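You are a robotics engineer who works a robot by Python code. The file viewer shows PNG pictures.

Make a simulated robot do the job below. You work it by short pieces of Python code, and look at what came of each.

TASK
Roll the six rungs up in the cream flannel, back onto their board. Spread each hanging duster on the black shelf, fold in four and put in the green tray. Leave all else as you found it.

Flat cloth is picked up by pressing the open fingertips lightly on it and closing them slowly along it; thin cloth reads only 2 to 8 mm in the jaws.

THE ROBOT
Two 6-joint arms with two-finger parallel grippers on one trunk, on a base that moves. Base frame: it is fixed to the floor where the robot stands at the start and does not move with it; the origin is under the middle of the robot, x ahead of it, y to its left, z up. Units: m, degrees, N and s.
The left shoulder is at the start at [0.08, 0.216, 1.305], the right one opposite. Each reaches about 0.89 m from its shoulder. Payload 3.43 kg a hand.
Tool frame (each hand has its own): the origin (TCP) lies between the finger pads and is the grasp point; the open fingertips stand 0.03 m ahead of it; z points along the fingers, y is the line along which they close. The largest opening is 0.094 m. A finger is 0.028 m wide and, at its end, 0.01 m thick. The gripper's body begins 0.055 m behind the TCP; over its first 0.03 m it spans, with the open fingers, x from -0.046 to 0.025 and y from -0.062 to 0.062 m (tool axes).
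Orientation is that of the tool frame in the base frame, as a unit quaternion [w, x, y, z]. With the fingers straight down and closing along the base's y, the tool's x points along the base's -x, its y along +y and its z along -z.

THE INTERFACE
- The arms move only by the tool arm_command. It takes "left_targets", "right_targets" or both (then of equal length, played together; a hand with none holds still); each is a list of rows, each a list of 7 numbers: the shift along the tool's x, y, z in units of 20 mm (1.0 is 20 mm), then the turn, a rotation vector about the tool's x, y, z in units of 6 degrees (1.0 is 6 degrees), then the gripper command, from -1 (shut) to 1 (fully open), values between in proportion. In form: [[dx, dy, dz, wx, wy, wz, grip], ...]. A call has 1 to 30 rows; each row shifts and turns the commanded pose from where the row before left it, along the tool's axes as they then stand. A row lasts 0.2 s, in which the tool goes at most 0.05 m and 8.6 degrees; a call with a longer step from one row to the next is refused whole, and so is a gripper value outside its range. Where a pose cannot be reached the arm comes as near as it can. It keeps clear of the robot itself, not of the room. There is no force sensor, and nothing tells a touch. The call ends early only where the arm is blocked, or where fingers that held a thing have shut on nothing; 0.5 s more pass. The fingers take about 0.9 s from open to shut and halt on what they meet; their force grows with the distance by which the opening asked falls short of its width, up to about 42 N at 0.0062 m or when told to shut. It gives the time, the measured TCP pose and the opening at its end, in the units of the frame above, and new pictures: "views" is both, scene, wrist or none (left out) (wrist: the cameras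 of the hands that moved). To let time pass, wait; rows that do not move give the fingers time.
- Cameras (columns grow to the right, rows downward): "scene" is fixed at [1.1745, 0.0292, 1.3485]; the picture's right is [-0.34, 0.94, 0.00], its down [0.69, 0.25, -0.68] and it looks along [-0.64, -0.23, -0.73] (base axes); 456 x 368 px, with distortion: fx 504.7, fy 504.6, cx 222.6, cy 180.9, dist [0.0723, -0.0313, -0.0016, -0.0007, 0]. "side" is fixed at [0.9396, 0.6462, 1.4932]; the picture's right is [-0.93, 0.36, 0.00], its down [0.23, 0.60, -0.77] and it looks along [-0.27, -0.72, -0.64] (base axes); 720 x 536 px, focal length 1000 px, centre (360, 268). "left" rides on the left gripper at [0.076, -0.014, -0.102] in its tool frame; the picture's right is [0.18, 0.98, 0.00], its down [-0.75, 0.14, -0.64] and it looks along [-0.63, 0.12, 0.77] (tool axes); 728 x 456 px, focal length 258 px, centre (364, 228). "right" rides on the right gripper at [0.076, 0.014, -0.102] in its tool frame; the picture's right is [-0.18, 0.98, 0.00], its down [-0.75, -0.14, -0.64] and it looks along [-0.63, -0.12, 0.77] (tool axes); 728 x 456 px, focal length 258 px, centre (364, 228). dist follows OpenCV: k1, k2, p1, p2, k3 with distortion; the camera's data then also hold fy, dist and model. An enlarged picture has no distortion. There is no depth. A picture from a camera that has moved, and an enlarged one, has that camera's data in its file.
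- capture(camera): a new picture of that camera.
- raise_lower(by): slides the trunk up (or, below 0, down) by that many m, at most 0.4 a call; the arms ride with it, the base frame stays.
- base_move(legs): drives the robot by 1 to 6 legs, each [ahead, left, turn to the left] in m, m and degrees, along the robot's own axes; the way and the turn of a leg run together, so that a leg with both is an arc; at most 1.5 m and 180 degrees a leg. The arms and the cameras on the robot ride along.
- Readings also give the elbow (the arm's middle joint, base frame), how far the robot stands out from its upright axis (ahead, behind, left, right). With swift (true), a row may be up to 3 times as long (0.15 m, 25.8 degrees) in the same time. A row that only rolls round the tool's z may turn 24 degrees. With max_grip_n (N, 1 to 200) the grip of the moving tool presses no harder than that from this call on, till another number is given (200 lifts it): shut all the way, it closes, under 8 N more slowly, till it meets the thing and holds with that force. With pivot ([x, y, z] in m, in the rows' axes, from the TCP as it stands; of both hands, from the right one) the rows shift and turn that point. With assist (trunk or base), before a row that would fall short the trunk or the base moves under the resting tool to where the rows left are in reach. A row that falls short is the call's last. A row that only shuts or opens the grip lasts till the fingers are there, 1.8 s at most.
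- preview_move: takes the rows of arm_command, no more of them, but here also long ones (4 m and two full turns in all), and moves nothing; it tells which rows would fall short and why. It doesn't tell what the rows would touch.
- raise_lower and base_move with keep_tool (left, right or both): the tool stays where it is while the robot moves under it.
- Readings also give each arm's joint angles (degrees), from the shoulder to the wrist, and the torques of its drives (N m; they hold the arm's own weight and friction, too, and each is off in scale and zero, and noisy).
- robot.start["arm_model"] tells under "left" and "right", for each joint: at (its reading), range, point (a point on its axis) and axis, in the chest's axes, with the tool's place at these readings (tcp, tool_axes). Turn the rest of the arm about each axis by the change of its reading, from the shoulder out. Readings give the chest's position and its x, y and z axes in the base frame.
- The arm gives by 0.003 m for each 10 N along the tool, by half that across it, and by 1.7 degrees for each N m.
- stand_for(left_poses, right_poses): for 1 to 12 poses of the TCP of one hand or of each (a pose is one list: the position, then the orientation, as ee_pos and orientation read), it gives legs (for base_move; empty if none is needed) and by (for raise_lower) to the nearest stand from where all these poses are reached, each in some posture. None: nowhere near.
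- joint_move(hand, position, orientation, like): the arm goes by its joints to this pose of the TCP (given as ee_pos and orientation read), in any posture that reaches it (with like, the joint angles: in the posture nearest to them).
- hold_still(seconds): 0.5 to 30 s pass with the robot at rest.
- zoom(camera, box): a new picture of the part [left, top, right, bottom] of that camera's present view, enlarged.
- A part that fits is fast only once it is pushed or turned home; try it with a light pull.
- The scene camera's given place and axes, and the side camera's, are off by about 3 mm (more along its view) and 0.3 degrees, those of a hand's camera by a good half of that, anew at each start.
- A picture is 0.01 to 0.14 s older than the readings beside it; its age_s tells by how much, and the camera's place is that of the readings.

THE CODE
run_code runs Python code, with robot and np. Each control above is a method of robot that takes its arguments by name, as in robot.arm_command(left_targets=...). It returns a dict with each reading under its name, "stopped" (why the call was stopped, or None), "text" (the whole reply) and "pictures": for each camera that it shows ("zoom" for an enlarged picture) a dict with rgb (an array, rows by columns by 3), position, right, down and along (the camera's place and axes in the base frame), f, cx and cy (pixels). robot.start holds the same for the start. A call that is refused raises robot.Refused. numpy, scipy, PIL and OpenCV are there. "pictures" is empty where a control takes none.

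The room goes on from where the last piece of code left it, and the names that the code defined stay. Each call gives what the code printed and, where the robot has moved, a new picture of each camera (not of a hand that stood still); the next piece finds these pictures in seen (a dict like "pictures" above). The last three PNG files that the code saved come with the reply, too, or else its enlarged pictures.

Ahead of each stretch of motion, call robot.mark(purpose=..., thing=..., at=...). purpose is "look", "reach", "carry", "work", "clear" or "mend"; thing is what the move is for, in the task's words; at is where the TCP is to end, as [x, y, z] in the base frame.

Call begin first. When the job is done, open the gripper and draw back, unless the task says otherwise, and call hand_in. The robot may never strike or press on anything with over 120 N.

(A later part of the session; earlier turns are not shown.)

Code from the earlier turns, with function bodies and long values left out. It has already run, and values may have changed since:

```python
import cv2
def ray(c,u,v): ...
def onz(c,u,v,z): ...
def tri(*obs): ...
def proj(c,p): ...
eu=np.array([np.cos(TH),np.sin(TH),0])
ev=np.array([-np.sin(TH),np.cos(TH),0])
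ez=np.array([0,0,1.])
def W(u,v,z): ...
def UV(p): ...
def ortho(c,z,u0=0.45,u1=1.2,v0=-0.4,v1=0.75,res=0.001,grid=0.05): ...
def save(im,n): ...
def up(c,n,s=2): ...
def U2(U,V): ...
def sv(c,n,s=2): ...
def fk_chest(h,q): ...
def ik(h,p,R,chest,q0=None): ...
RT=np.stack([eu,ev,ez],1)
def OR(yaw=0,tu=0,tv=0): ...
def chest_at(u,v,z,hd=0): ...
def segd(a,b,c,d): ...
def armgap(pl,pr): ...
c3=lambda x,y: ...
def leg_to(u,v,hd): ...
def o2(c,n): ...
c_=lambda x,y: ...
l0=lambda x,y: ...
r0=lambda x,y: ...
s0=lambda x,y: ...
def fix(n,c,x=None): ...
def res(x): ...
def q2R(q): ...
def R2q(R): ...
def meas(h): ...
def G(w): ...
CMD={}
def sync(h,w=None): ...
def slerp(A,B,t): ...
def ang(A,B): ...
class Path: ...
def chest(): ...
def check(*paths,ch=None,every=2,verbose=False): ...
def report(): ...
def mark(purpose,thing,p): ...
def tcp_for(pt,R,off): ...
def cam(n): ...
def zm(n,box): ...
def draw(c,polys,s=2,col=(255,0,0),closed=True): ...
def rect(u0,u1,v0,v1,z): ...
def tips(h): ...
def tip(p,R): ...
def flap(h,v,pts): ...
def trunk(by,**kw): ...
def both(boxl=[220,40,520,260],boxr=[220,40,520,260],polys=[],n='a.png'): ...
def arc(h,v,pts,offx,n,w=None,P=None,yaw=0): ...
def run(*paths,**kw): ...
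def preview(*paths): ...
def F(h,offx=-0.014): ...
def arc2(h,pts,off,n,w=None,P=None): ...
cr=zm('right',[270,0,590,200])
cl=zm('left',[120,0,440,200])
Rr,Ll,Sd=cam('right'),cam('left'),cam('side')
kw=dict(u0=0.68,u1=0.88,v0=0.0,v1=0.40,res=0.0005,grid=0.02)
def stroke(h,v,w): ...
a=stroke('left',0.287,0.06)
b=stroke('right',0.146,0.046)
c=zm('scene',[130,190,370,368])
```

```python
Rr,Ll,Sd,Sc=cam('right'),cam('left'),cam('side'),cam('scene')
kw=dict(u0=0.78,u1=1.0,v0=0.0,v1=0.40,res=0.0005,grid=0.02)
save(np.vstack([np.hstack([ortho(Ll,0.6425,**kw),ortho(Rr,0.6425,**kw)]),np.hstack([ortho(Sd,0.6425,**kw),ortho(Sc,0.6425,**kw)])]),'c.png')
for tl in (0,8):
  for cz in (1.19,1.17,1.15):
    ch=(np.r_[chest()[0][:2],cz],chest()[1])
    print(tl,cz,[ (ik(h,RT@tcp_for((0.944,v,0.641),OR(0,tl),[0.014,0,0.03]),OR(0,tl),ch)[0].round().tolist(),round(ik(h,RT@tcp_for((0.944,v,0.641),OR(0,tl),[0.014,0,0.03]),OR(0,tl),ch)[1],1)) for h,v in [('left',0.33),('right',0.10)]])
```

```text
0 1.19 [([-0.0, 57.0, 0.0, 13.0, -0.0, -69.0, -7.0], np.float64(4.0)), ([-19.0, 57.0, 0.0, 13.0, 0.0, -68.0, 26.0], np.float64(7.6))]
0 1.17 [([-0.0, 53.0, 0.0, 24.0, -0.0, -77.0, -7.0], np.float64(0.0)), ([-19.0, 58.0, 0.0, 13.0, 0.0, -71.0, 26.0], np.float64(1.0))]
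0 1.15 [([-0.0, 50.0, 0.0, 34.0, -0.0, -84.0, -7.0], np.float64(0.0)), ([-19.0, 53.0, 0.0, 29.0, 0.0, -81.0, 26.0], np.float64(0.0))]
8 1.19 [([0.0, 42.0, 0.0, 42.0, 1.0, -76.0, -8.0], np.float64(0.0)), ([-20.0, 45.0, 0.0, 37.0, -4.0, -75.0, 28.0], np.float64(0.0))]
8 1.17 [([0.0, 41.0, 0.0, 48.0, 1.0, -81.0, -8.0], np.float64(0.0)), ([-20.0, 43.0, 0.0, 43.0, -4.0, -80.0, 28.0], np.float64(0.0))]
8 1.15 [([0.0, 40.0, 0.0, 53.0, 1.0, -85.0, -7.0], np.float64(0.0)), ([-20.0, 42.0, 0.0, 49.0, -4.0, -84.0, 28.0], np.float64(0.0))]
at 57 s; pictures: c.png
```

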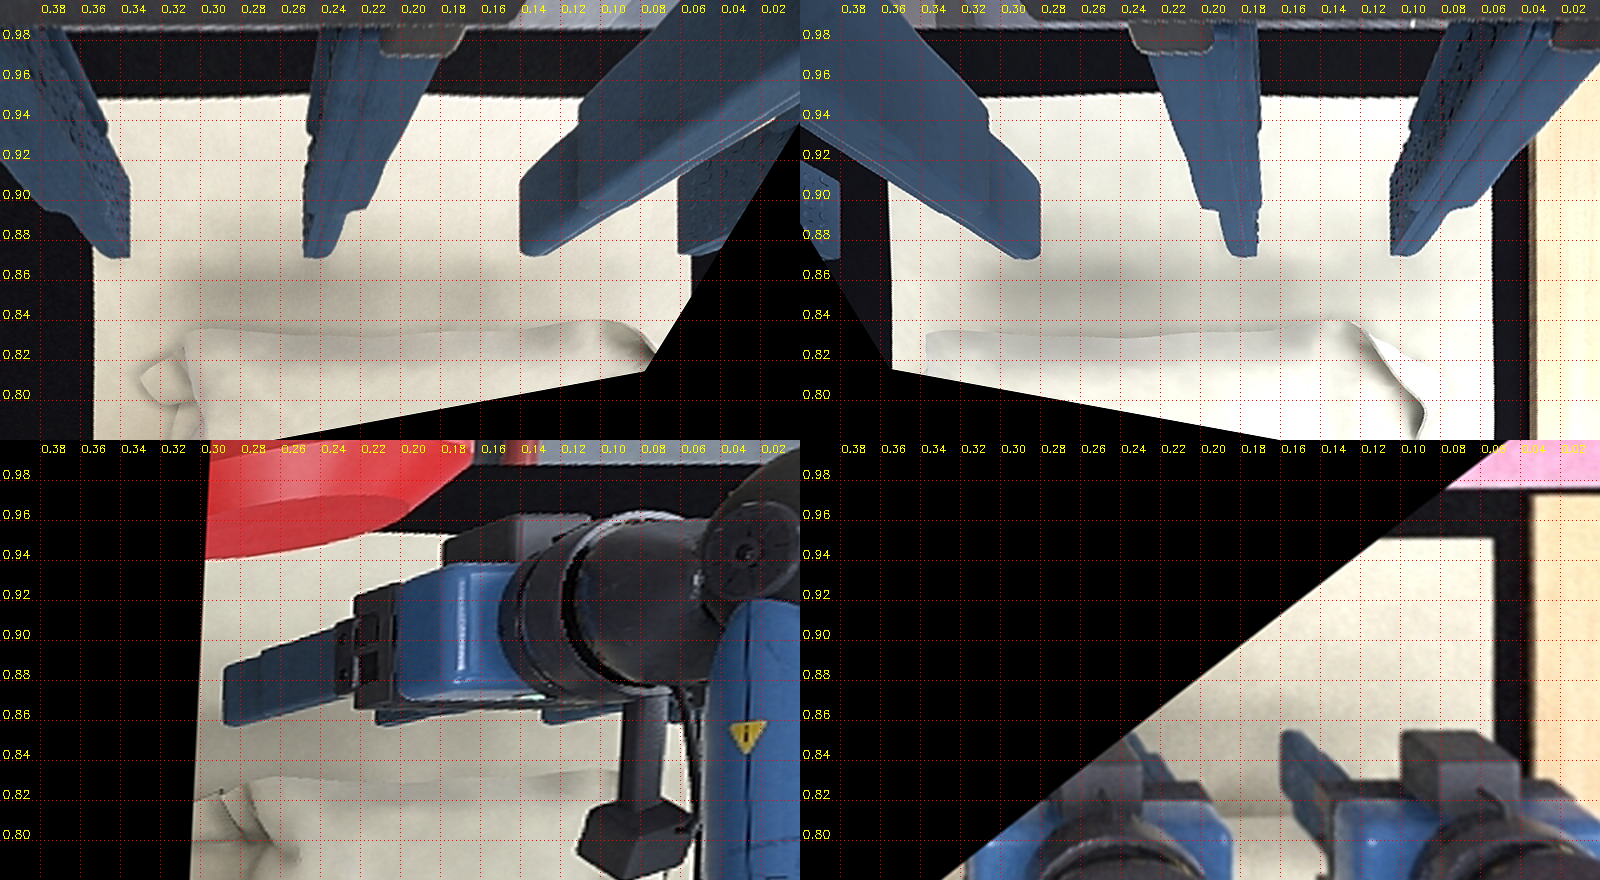

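```python
Rf=OR(0,5);nb=[0.014,0,0.03]
a=Path('left').to(tcp_for((0.9395,0.330,0.735),Rf,nb),Rf,w=0.039,n=5);b=Path('right').to(tcp_for((0.9395,0.080,0.735),Rf,nb),Rf,w=0.039,n=5)
check(a,b)
mark('reach',"the cream flannel's far edge",b.last[0]-[0,0,0.075]);run(a,b);trunk(-0.075)
Rr,Ll=cam('right'),cam('left')
kw=dict(u0=0.86,u1=1.0,v0=0.0,v1=0.40,res=0.0005,grid=0.02)
save(np.hstack([ortho(Ll,0.6425,**kw),ortho(Rr,0.6425,**kw)]),'c.png')
```

```text
rows 5 ik err {'left': np.float64(0.0), 'right': np.float64(0.0)} arm gap 0.141 stack 0.112 end q {'left': [0.0, 43.0, 0.0, 46.0, 1.0, -84.0, -7.0], 'right': [-18.0, 42.0, 0.0, 46.0, -2.0, -84.0, 26.0]}
left [0.9511 0.3301 0.7661] err [ 0.3  0.1 -0. ] ang 0.3 w 0.0394 q [  0.  42.   0.  46.   1. -84.  -8.] tq [-0.35, 20.38, -0.03, 7.18, -0.02, -0.04, -0.06]
right [0.951  0.0812 0.7651] err [ 0.2  1.2 -1. ] ang 0.5 w 0.0386 q [-18.  43.   0.  46.  -2. -84.  25.] tq [-0.89, 14.56, -0.91, 9.8, 0.19, 0.11, 0.09]
t 58.4 chest [0.2966 0.0306 1.2573] stopped None
left [0.9508 0.3298 0.6915] err [-0.1 -0.2  1.2] ang 0.3 w 0.0394 q [  0.  42.   0.  46.   1. -84.  -8.] tq [-0.25, 20.98, 0.05, 6.79, 0.02, 0.08, -0.12]
right [0.9505 0.081  0.6913] err [-0.3  1.   1. ] ang 0.5 w 0.0386 q [-18.  42.   0.  46.  -2. -84.  25.] tq [-0.49, 15.43, -1.31, 9.0, 0.17, 0.21, 0.13]
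t 59.9 chest [0.2962 0.0305 1.1815] stopped None
at 60 s; pictures: scene, right, left, side, c.png
```

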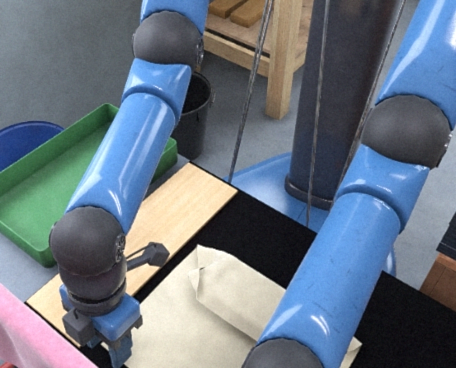

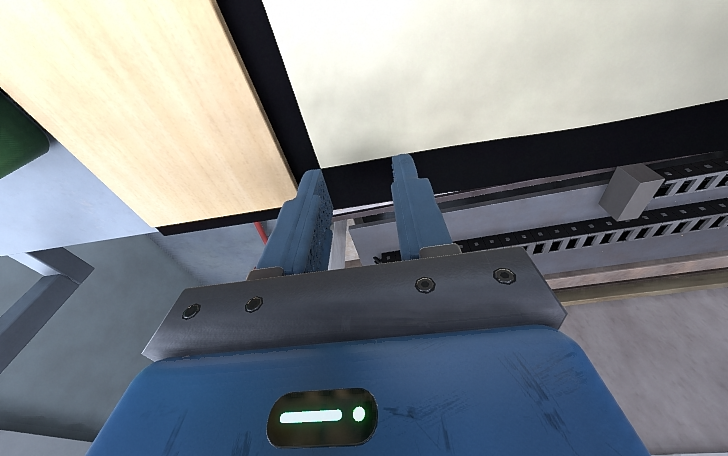

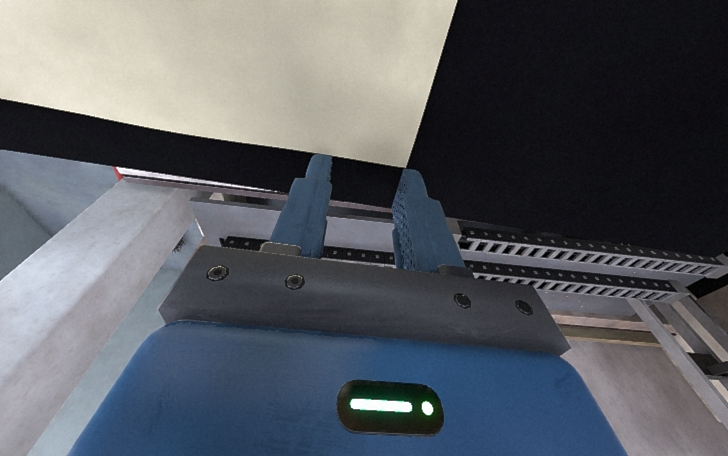

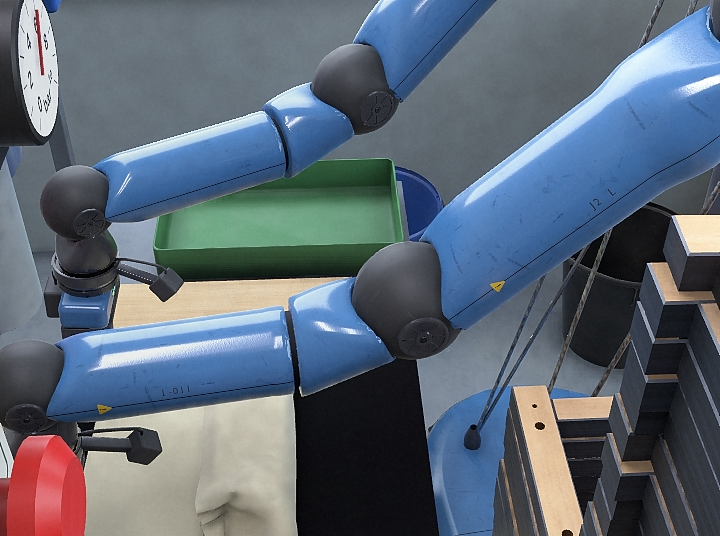

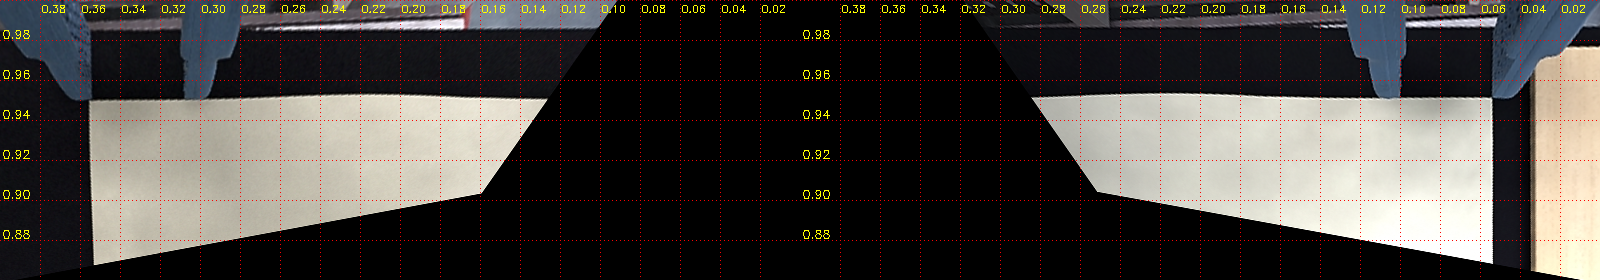

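```python
a=Path('left').to(tcp_for((0.939,0.328,0.648),Rf,nb),n=1).to(tcp_for((0.939,0.328,0.6398),Rf,nb),n=2)
b=Path('right').to(tcp_for((0.9395,0.0795,0.648),Rf,nb),n=1).to(tcp_for((0.9395,0.0795,0.6398),Rf,nb),n=2)
mark('reach',"the cream flannel's far edge",b.last[0]);run(a,b)
e=[(UV(meas(h)[0])-CMD[h][0])[2] for h in ('left','right')];print(e)
if min(e)>0.0009:
    a=Path('left');a.to(a.last[0]+[0,-0.017,-0.0004],w=0.0,n=6,ease=False).wait(2)
    b=Path('right');b.to(b.last[0]+[0,0.017,-0.0004],w=0.0,n=6,ease=False).wait(2)
    run(a,b)
both()
```

```text
left [0.9498 0.3278 0.6732] err [-0.5 -0.2  2.3] ang 0.3 w 0.0394 q [  0.  43.   0.  42.   1. -80.  -7.] tq [-0.18, 19.79, 0.09, 6.18, 0.01, 0.05, -0.12]
right [0.9504 0.0807 0.6726] err [-0.5  1.2  1.7] ang 0.5 w 0.0386 q [-18.  44.   0.  41.  -2. -80.  25.] tq [-0.81, 13.83, -1.08, 7.58, 0.16, 0.31, 0.14]
t 61.0 chest [0.2957 0.0305 1.1817] stopped None
[np.float64(0.002293978658780449), np.float64(0.001693978658780404)]
left [0.9498 0.3109 0.6731] err [-0.5 -0.1  2.6] ang 0.2 w 0.0026 q [ -2.  43.   0.  42.   0. -80.  -6.] tq [-0.06, 17.84, -0.14, 5.6, -0.01, -0.08, -0.13]
right [0.9498 0.0972 0.6726] err [-1.1  0.7  2.1] ang 0.4 w 0.0065 q [-20.  46.   0.  36.  -2. -78.  27.] tq [-0.63, 13.13, -1.13, 7.08, 0.24, 0.13, 0.12]
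t 63.4 chest [0.2953 0.0303 1.1815] stopped None
at 63 s; pictures: scene, right, left, side, a.png
```

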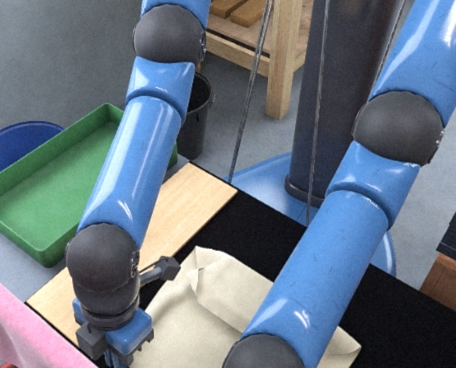

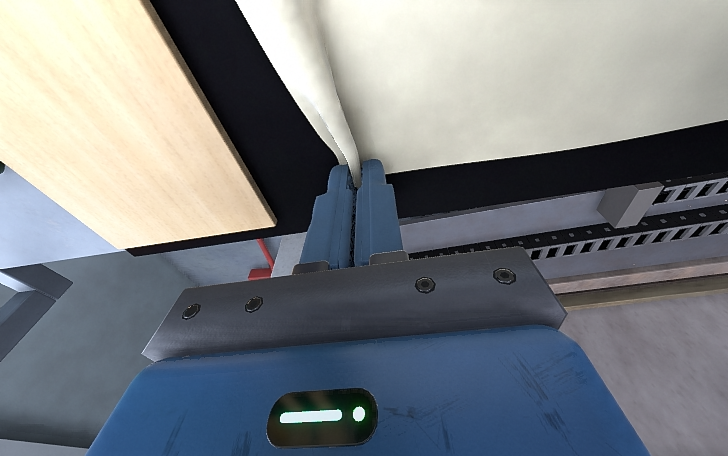

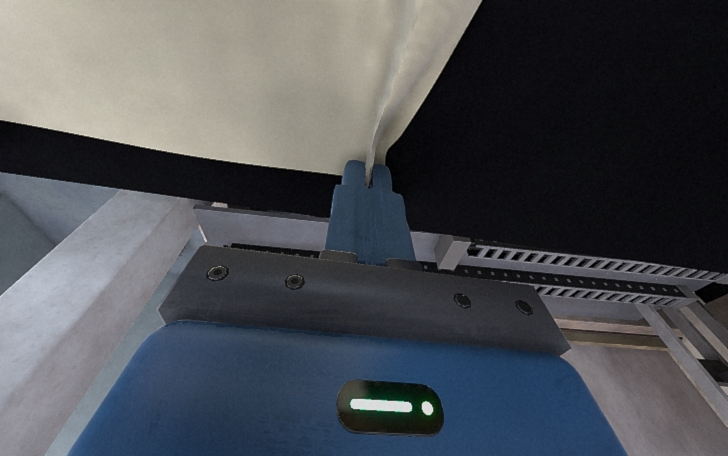

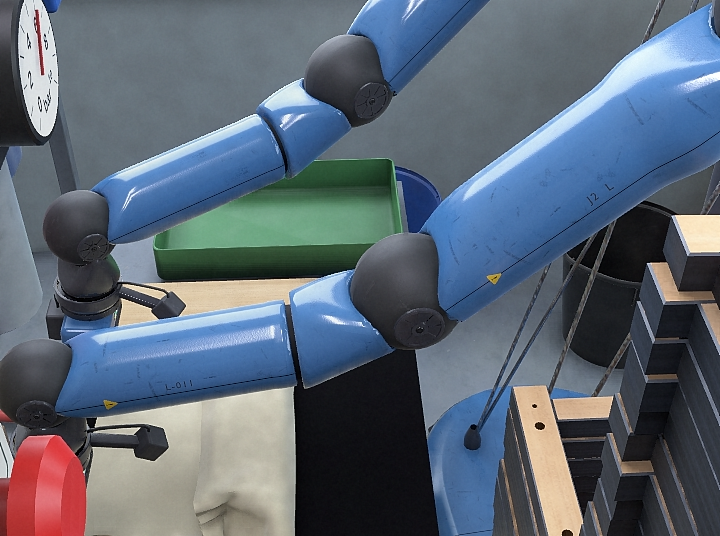

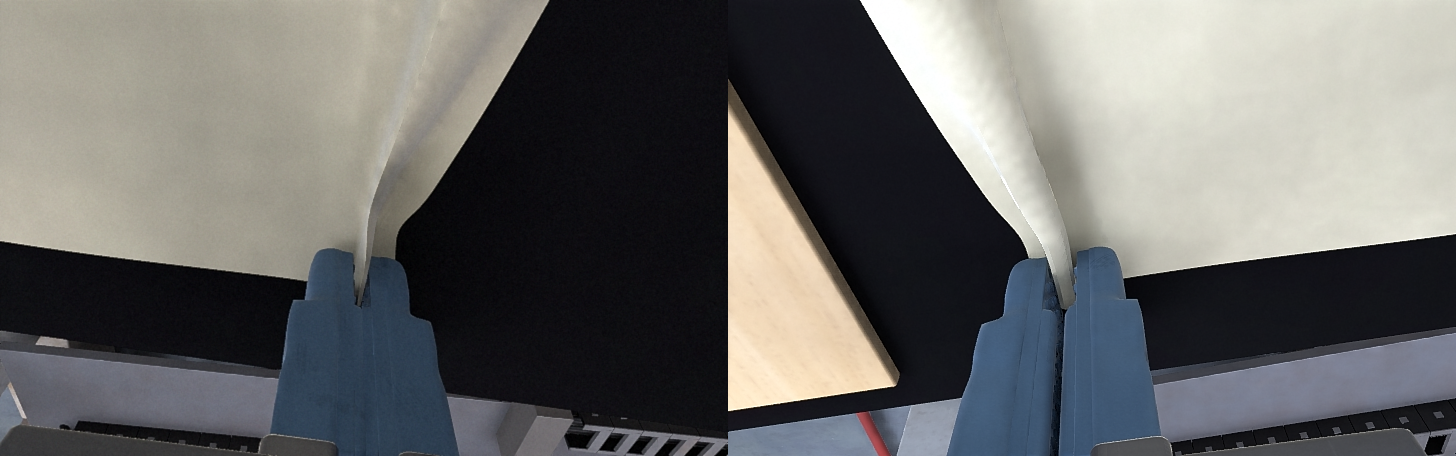

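```python
def farflap(h,v,te):
    return arc2(h,[(0.930,v,0.683,0,10),(0.890,v,0.738,0,22),(0.825,v,0.768,0,38),(0.762,v,0.750,0,(te+38)/2+3),(0.728,v,0.699,0,te)],nb,20)
for te in (70,60):
    a=farflap('left',0.310,te);b=farflap('right',0.097,te)
    check(a,b,every=4,verbose=True);preview(a,b)
```

```text
0 left [0.95  0.311 0.671] [ -2.  43.   0.  41.   0. -79.  -6.] 0.0
0 right [0.951 0.096 0.671] [-20.  46.   0.  35.  -2. -77.  27.] 0.0
4 left [0.936 0.31  0.721] [ -1.  34.   0.  67.   1. -89.  -6.] 0.0
4 right [0.936 0.097 0.721] [-22.  36.   0.  62.  -5. -89.  28.] 0.0
8 left [0.883 0.31  0.777] [ -0.  19.   0.  98.   3. -93.  -6.] 0.0
8 right [0.883 0.097 0.777] [-27.  23.   0.  92. -13. -95.  31.] 0.0
12 left [0.801 0.31  0.8  ] [  3.  -1.   0. 122.   7. -80.  -9.] 0.0
12 right [0.801 0.097 0.8  ] [-39.   7.   0. 112. -29. -88.  39.] 0.0
16 left [0.734 0.31  0.767] [  8. -22.   0. 126.  18. -46. -21.] 0.0
16 right [0.734 0.097 0.767] [-53.  -6.   0. 112. -51. -74.  60.] 0.0
20 left [0.705 0.31  0.722] [ 12. -29.   0. 116.  46. -25. -50.] 0.0
20 right [0.705 0.097 0.722] [-61. -10.   0. 102. -68. -70.  80.] 0.0
rows 20 ik err {'left': np.float64(0.0), 'right': np.float64(0.0)} arm gap 0.202 stack 0.075 end q {'left': [12.0, -29.0, 0.0, 116.0, 46.0, -25.0, -50.0], 'right': [-61.0, -10.0, 0.0, 102.0, -68.0, -70.0, 80.0]}
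every row is in reach
0 left [0.95  0.311 0.671] [ -2.  43.   0.  41.   0. -79.  -6.] 0.0
0 right [0.951 0.096 0.671] [-20.  46.   0.  35.  -2. -77.  27.] 0.0
4 left [0.936 0.31  0.72 ] [ -1.  34.   0.  66.   1. -89.  -6.] 0.0
4 right [0.936 0.097 0.72 ] [-21.  36.   0.  62.  -5. -89.  28.] 0.0
8 left [0.886 0.31  0.775] [ -0.  20.   0.  97.   3. -93.  -6.] 0.0
8 right [0.886 0.097 0.775] [-27.  24.   0.  91. -13. -95.  31.] 0.0
12 left [0.807 0.31  0.8  ] [  3.   1.   0. 121.   6. -83.  -8.] 0.0
12 right [0.807 0.097 0.8  ] [-38.   9.   0. 111. -27. -90.  37.] 0.0
16 left [0.738 0.31  0.771] [  7. -19.   0. 127.  13. -57. -16.] 0.0
16 right [0.738 0.097 0.771] [-51.  -4.   0. 115. -44. -79.  54.] 0.0
20 left [0.709 0.31  0.726] [ 10. -26.   0. 121.  24. -38. -28.] 0.0
20 right [0.709 0.097 0.726] [-57.  -9.   0. 107. -55. -73.  69.] 0.0
rows 20 ik err {'left': np.float64(0.0), 'right': np.float64(0.0)} arm gap 0.204 stack 0.075 end q {'left': [10.0, -26.0, 0.0, 121.0, 24.0, -38.0, -28.0], 'right': [-57.0, -9.0, 0.0, 107.0, -55.0, -73.0, 69.0]}
every row is in reach
at 63 s; pictures: scene, side
```

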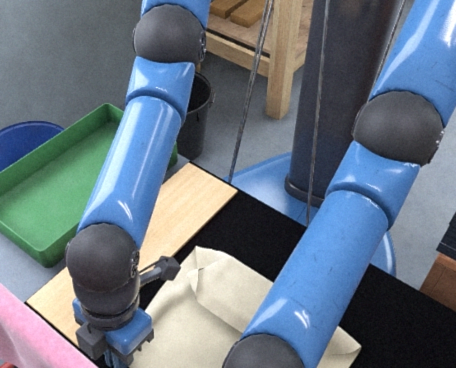

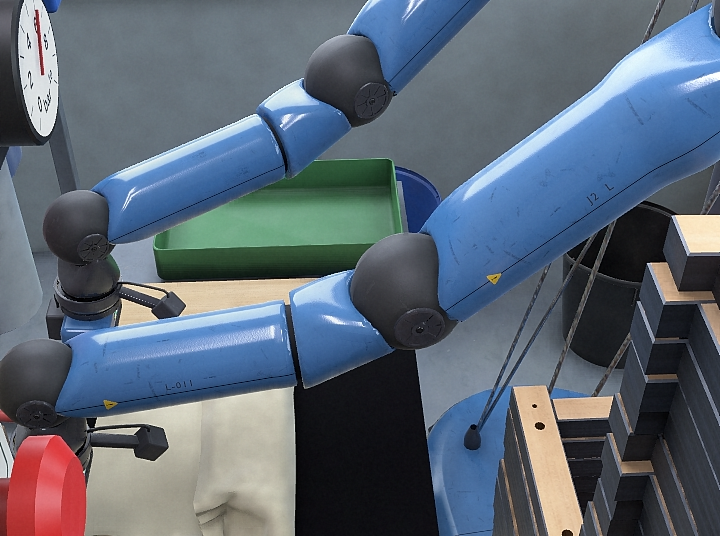

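```python
a=farflap('left',0.309,68);b=farflap('right',0.097,68)
mark('work','the cream flannel',b.last[0]);run(a,b)
c=zm('side',[140,300,420,536]);sv(c,'b.png',2)
c=zm('scene',[130,190,370,368]);sv(c,'a.png',3)
Lh,Rh=cam('left'),cam('right')
```

```text
left [0.7053 0.3092 0.7235] err [-0.1  0.2  0.3] ang 0.1 w 0.0026 q [ 11. -29.   0. 117.  40. -27. -43.] tq [-0.21, 0.75, -0.01, 8.55, 0.21, 0.61, -0.05]
right [0.7052 0.0975 0.7236] err [-0.2  0.5  0.4] ang 0.3 w 0.0065 q [-60. -10.   0. 104. -65. -71.  77.] tq [-0.14, 4.02, -1.06, 10.49, -0.68, 0.23, 0.09]
t 68.0 chest [0.2963 0.0306 1.1815] stopped None
at 68 s; pictures: scene, right, left, side, b.png, a.png
```

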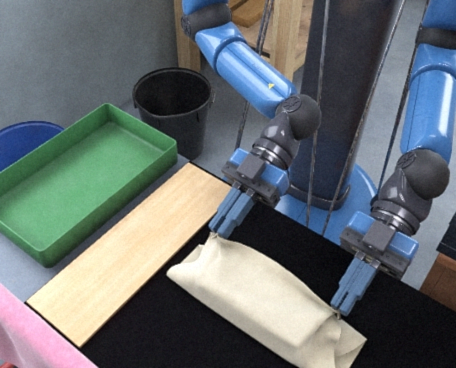

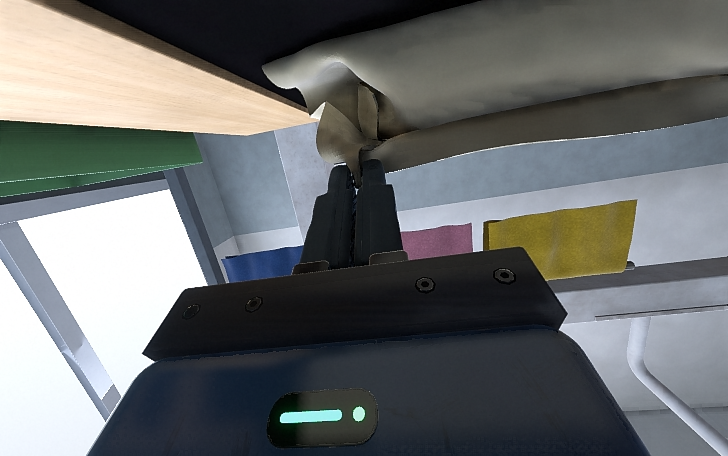

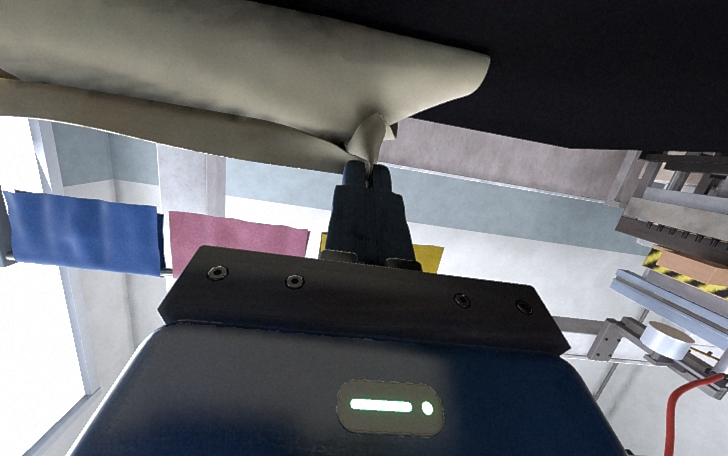

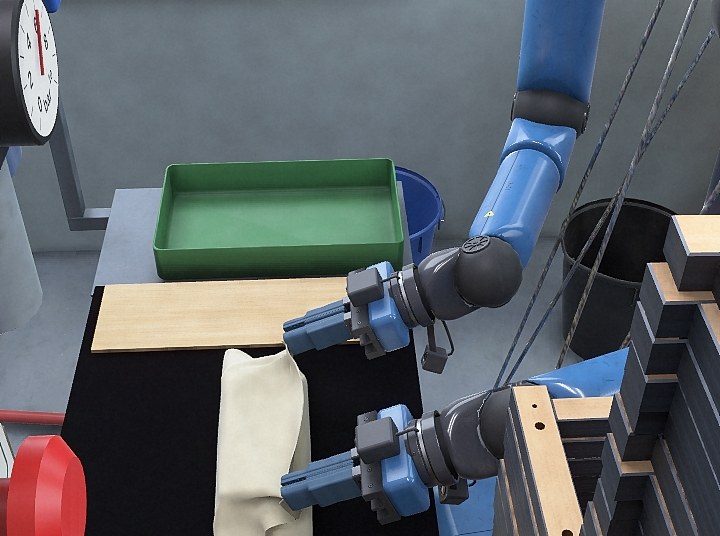

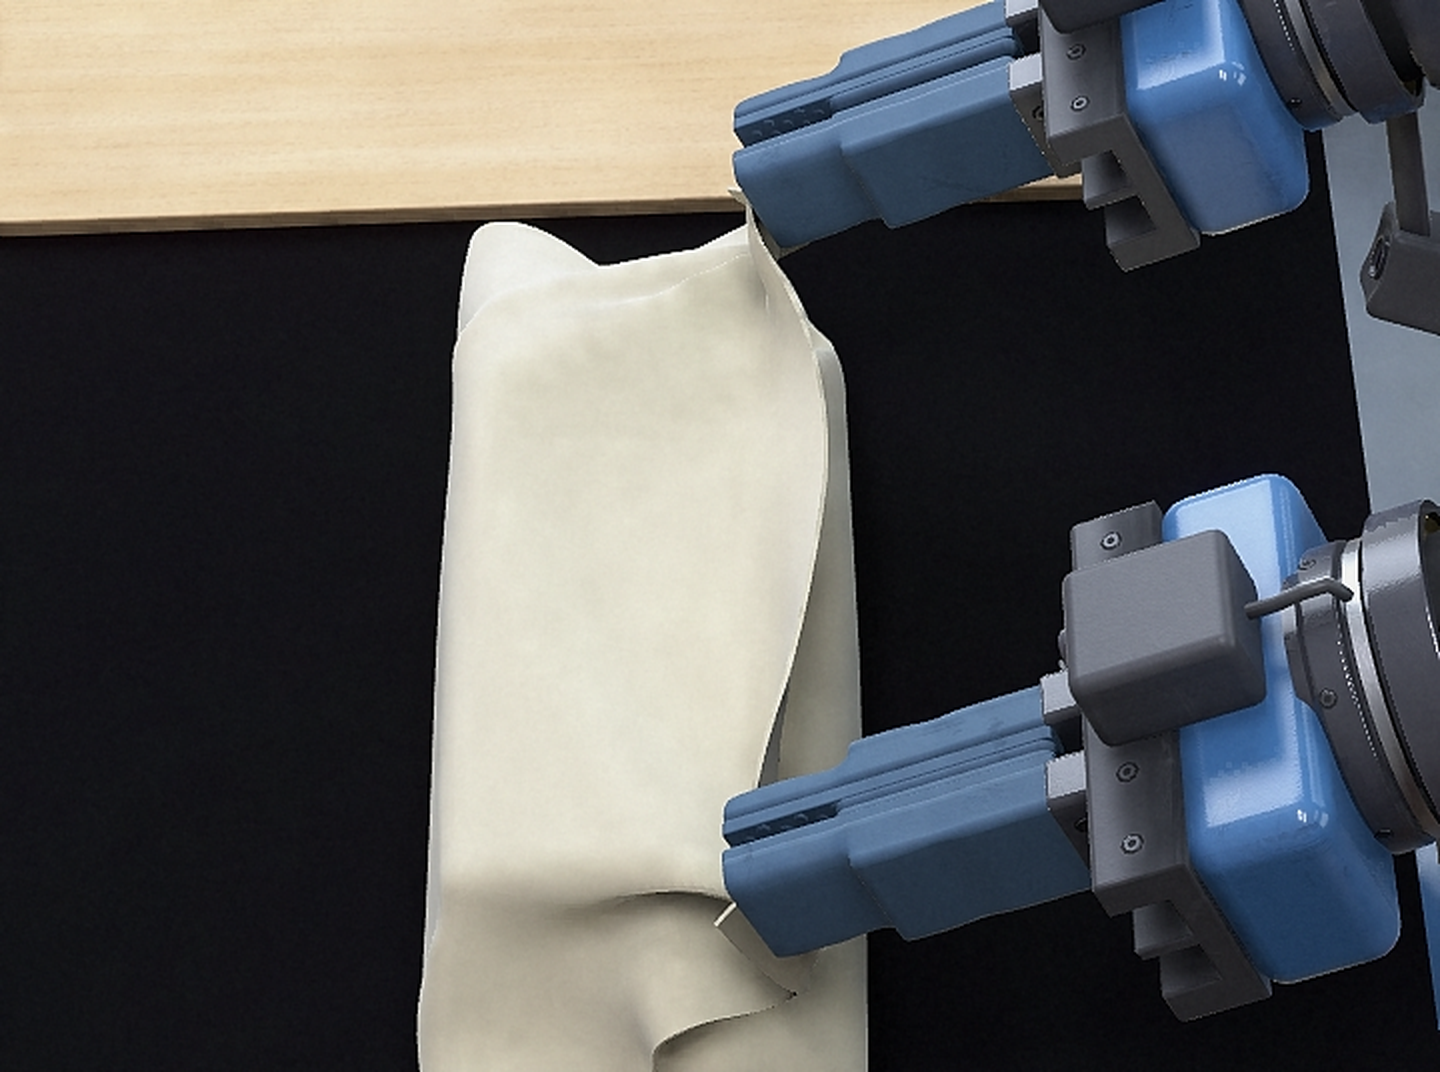

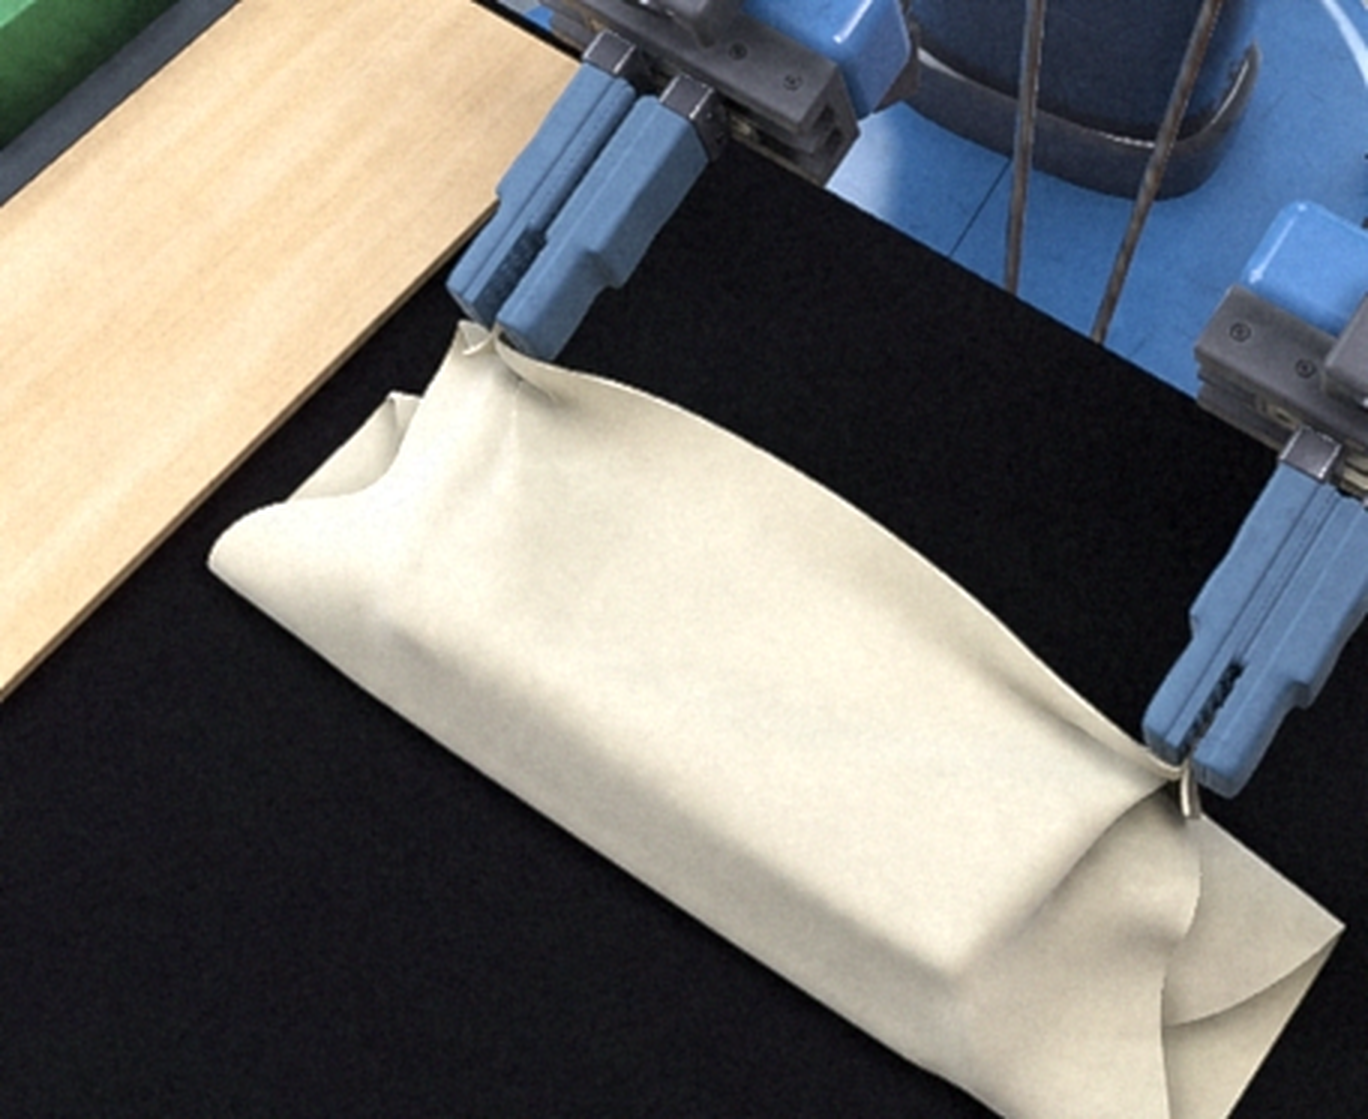

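```python
d1=zm('left',[0,150,330,300]);d2=zm('right',[400,170,660,320]);d3=zm('right',[200,190,500,330]);d4=zm('left',[280,190,480,310])
save(np.vstack([cv2.resize(d1['rgb'][::-1,::-1],None,fx=2,fy=2,interpolation=cv2.INTER_CUBIC)]),'a.png')
save(np.vstack([cv2.resize(d2['rgb'][::-1,::-1],None,fx=2,fy=2,interpolation=cv2.INTER_CUBIC)]),'b.png')
def front(c,u,v0=-0.45,v1=0.70,z0=0.75,z1=1.10,res=0.0008,grid=0.05):
    zs=np.arange(z1,z0,-res);vs=np.arange(v1,v0,-res);Z,V=np.meshgrid(zs,vs,indexing='ij')
    pts=u*eu+V[...,None]*ev+Z[...,None]*ez;q=proj(c,pts.reshape(-1,3)).reshape(len(zs),len(vs),2).astype(np.float32)
    q[((pts-np.array(c['position']))@np.array(c['along']))<0.01]=-10
    im=cv2.remap(np.ascontiguousarray(c['rgb']),q[...,0],q[...,1],cv2.INTER_CUBIC)
    for z in np.arange(np.ceil(z0/grid)*grid,z1,grid):
        r=int(round((z1-z)/res))
        if 0<=r<im.shape[0]: im[r,::4]=(255,0,0);cv2.putText(im,f'{z:.2f}',(2,r-2),0,0.4,(255,255,0),1)
    for v in np.arange(np.ceil(v0/grid)*grid,v1,grid):
        r=int(round((v1-v)/res))
        if 0<=r<im.shape[1]: im[::4,r]=(255,0,0);cv2.putText(im,f'{v:.2f}',(r+1,12),0,0.35,(255,255,0),1)
    return im
save(np.vstack([front(Lh,1.035),front(Rh,1.035)]),'c.png')
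for n,l,r_ in [('pink L',(308,230),(471,223)),('yel R',(321,232),(489,221)),('yel L',(444,247),(637,200)),('blue R',(8,193),(226,257))]:
    p,e=tri((Lh,*l),(Rh,*r_));print(n,UV(p),e)
```

```text
pink L [1.0391 0.2491 0.8557] [0.0003, 0.0003]
yel R [1.022  0.2739 0.8503] [0.0, 0.0]
yel L [1.0276 0.5088 0.8502] [0.0013, 0.0013]
blue R [ 1.0255 -0.2209  0.8539] [0.0035, 0.0035]
at 68 s; pictures: a.png, b.png, c.png
```

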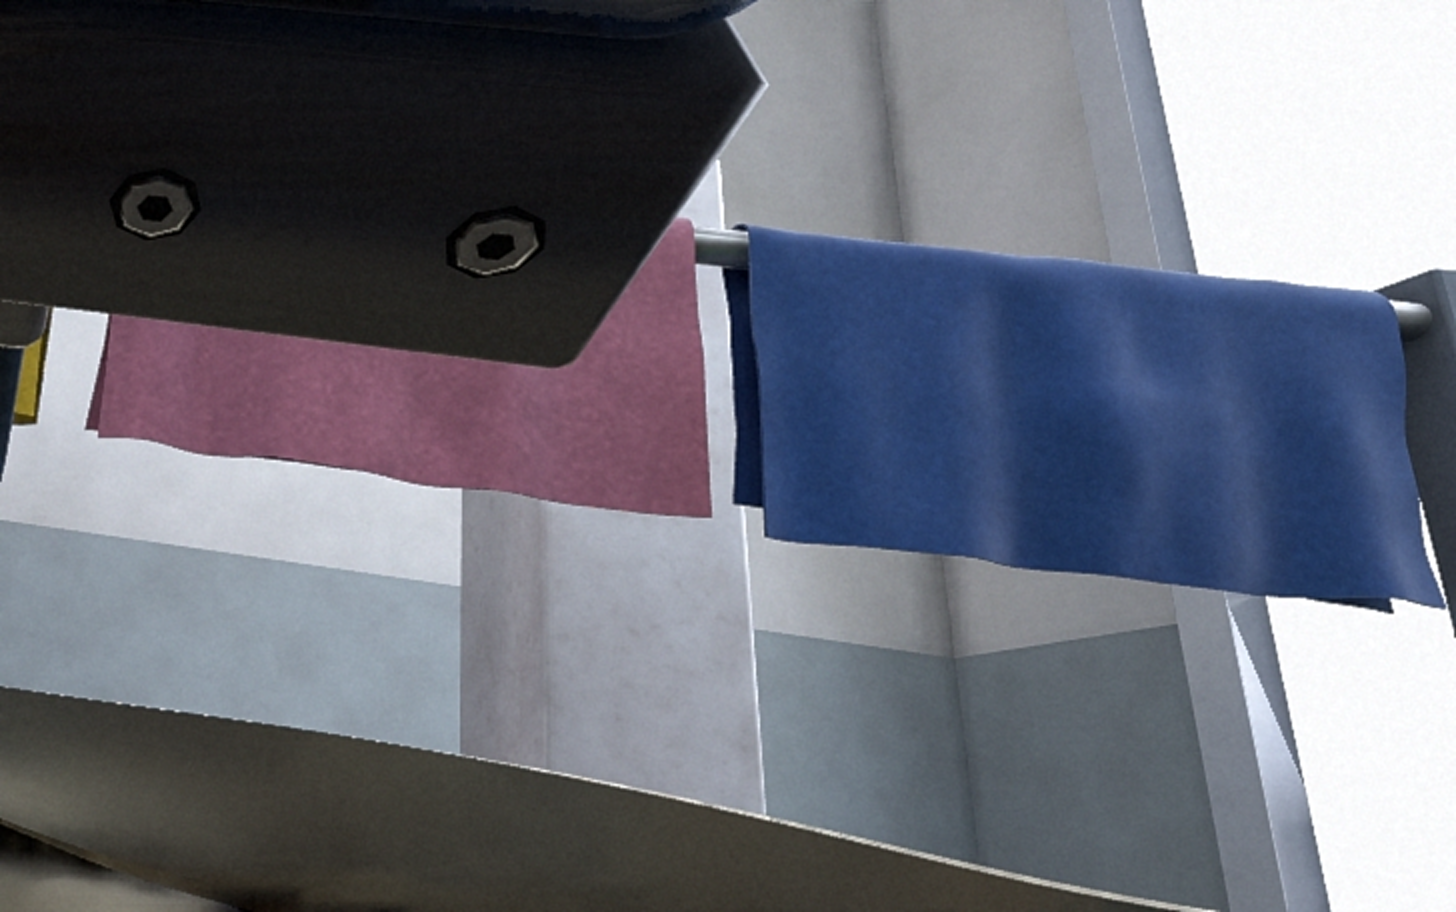

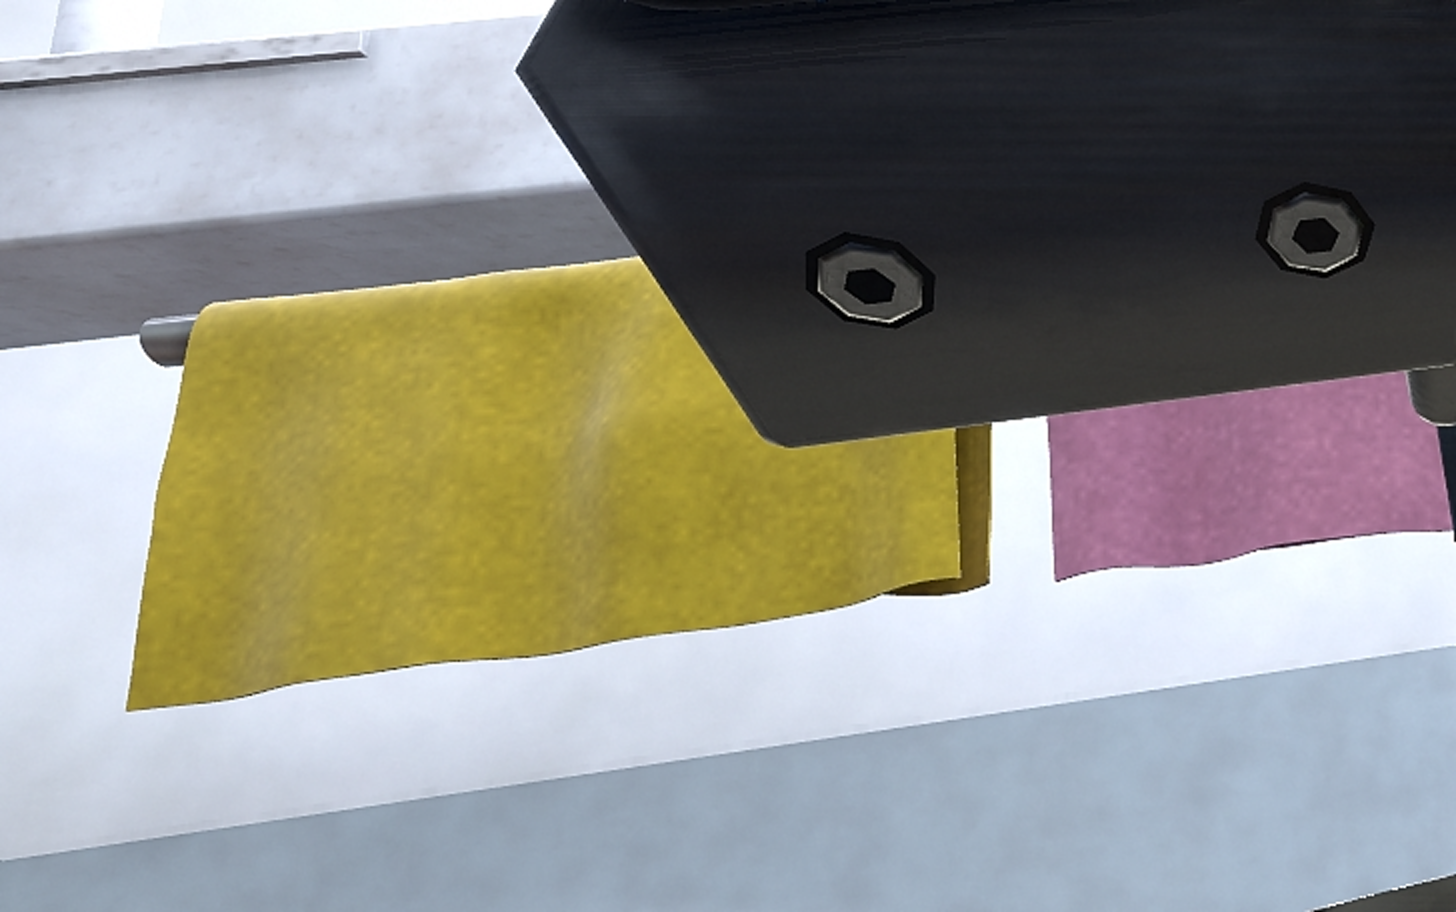

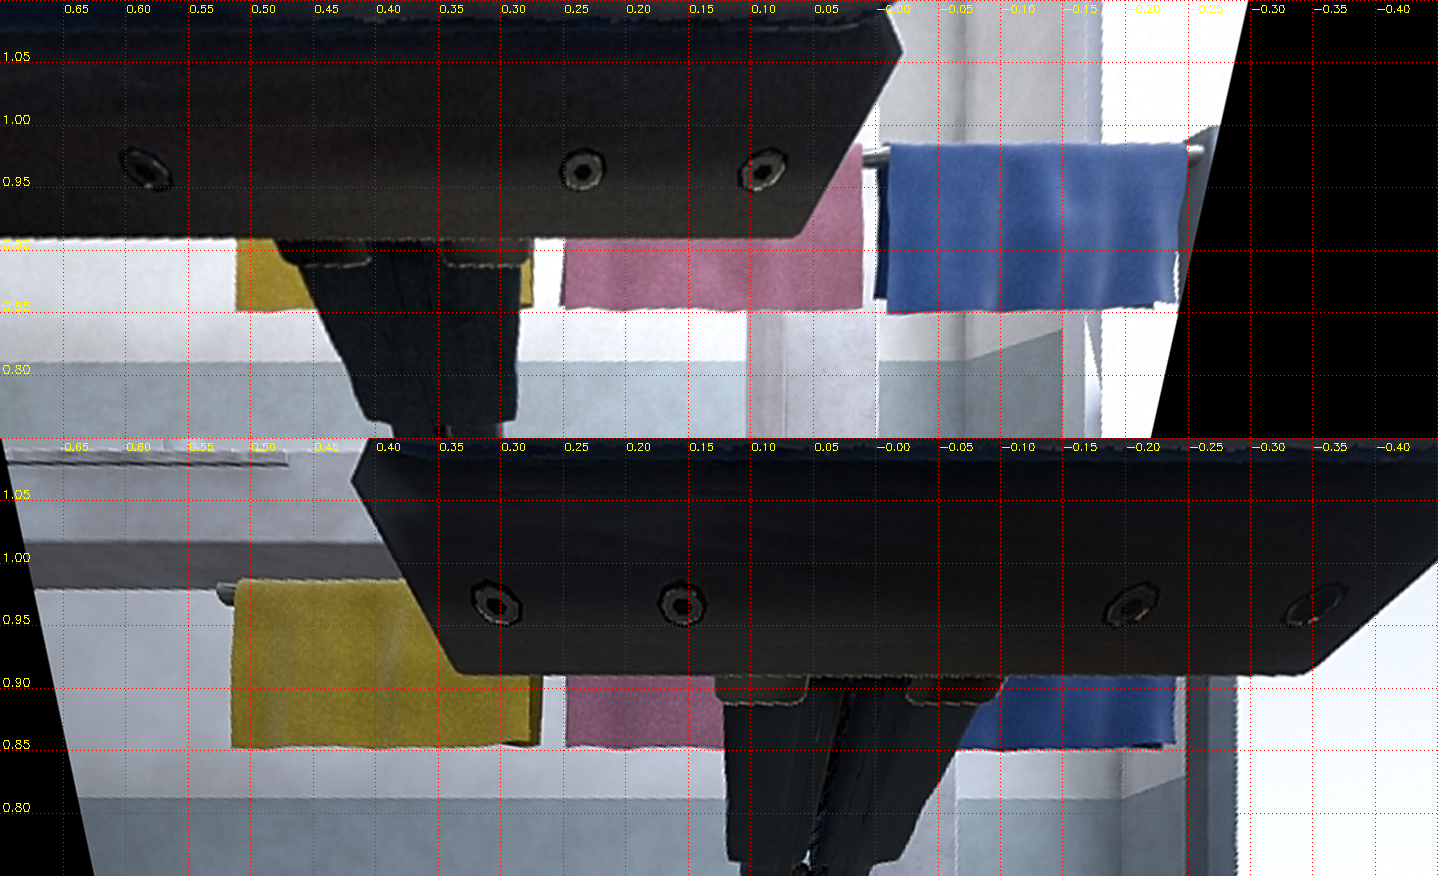

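```python
DUST_CAMS=(Lh,Rh)
def rel(h,v0,v1):
    P=Path(h).to(w=0.04,n=1).wait(1)
    arc2(h,[(0.722,v0,0.722,0,56),(0.735,(v0+v1)/2,0.742,0,34),(0.752,v1,0.722,0,8)],nb,12,w=0.046,P=P);return P
a=rel('left',0.309,0.272);b=rel('right',0.097,0.138)
check(a,b);preview(a,b)
```

```text
rows 14 ik err {'left': np.float64(0.0), 'right': np.float64(0.0)} arm gap 0.134 stack 0.075 end q {'left': [-5.0, 9.0, 0.0, 111.0, 0.0, -112.0, -2.0], 'right': [-36.0, 19.0, 0.0, 97.0, -6.0, -110.0, 41.0]}
every row is in reach
at 68 s; pictures: scene, side
```

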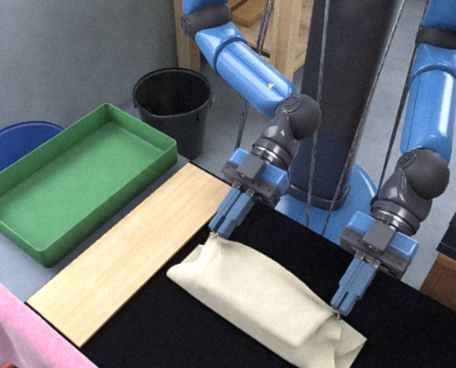

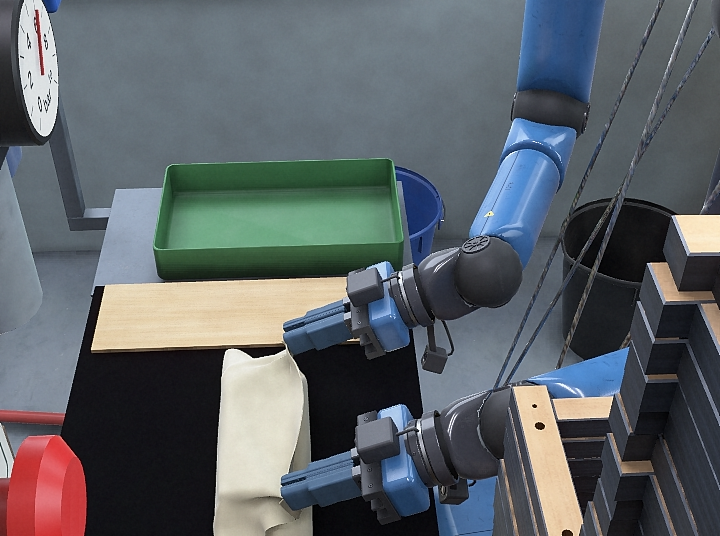

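```python
a=Path('left').to(w=0.04,n=1).wait(2);b=Path('right').to(w=0.04,n=1).wait(2)
mark('clear','the cream flannel',b.last[0]);run(a,b)
c=zm('side',[140,300,420,536]);sv(c,'b.png',2)
c=zm('scene',[130,190,370,368]);sv(c,'a.png',3)
```

```text
left [0.7054 0.3092 0.7234] err [-0.   0.2  0.2] ang 0.1 w 0.0405 q [ 11. -29.   0. 117.  40. -27. -43.] tq [-0.18, 0.37, -0.05, 8.51, 0.32, 0.67, -0.09]
right [0.7053 0.0976 0.7235] err [-0.1  0.6  0.3] ang 0.3 w 0.0405 q [-60. -10.   0. 104. -65. -70.  77.] tq [-0.7, 3.63, -0.94, 10.36, -0.73, 0.29, 0.16]
t 69.4 chest [0.2962 0.0305 1.1815] stopped None
at 69 s; pictures: scene, right, left, side, b.png, a.png
```

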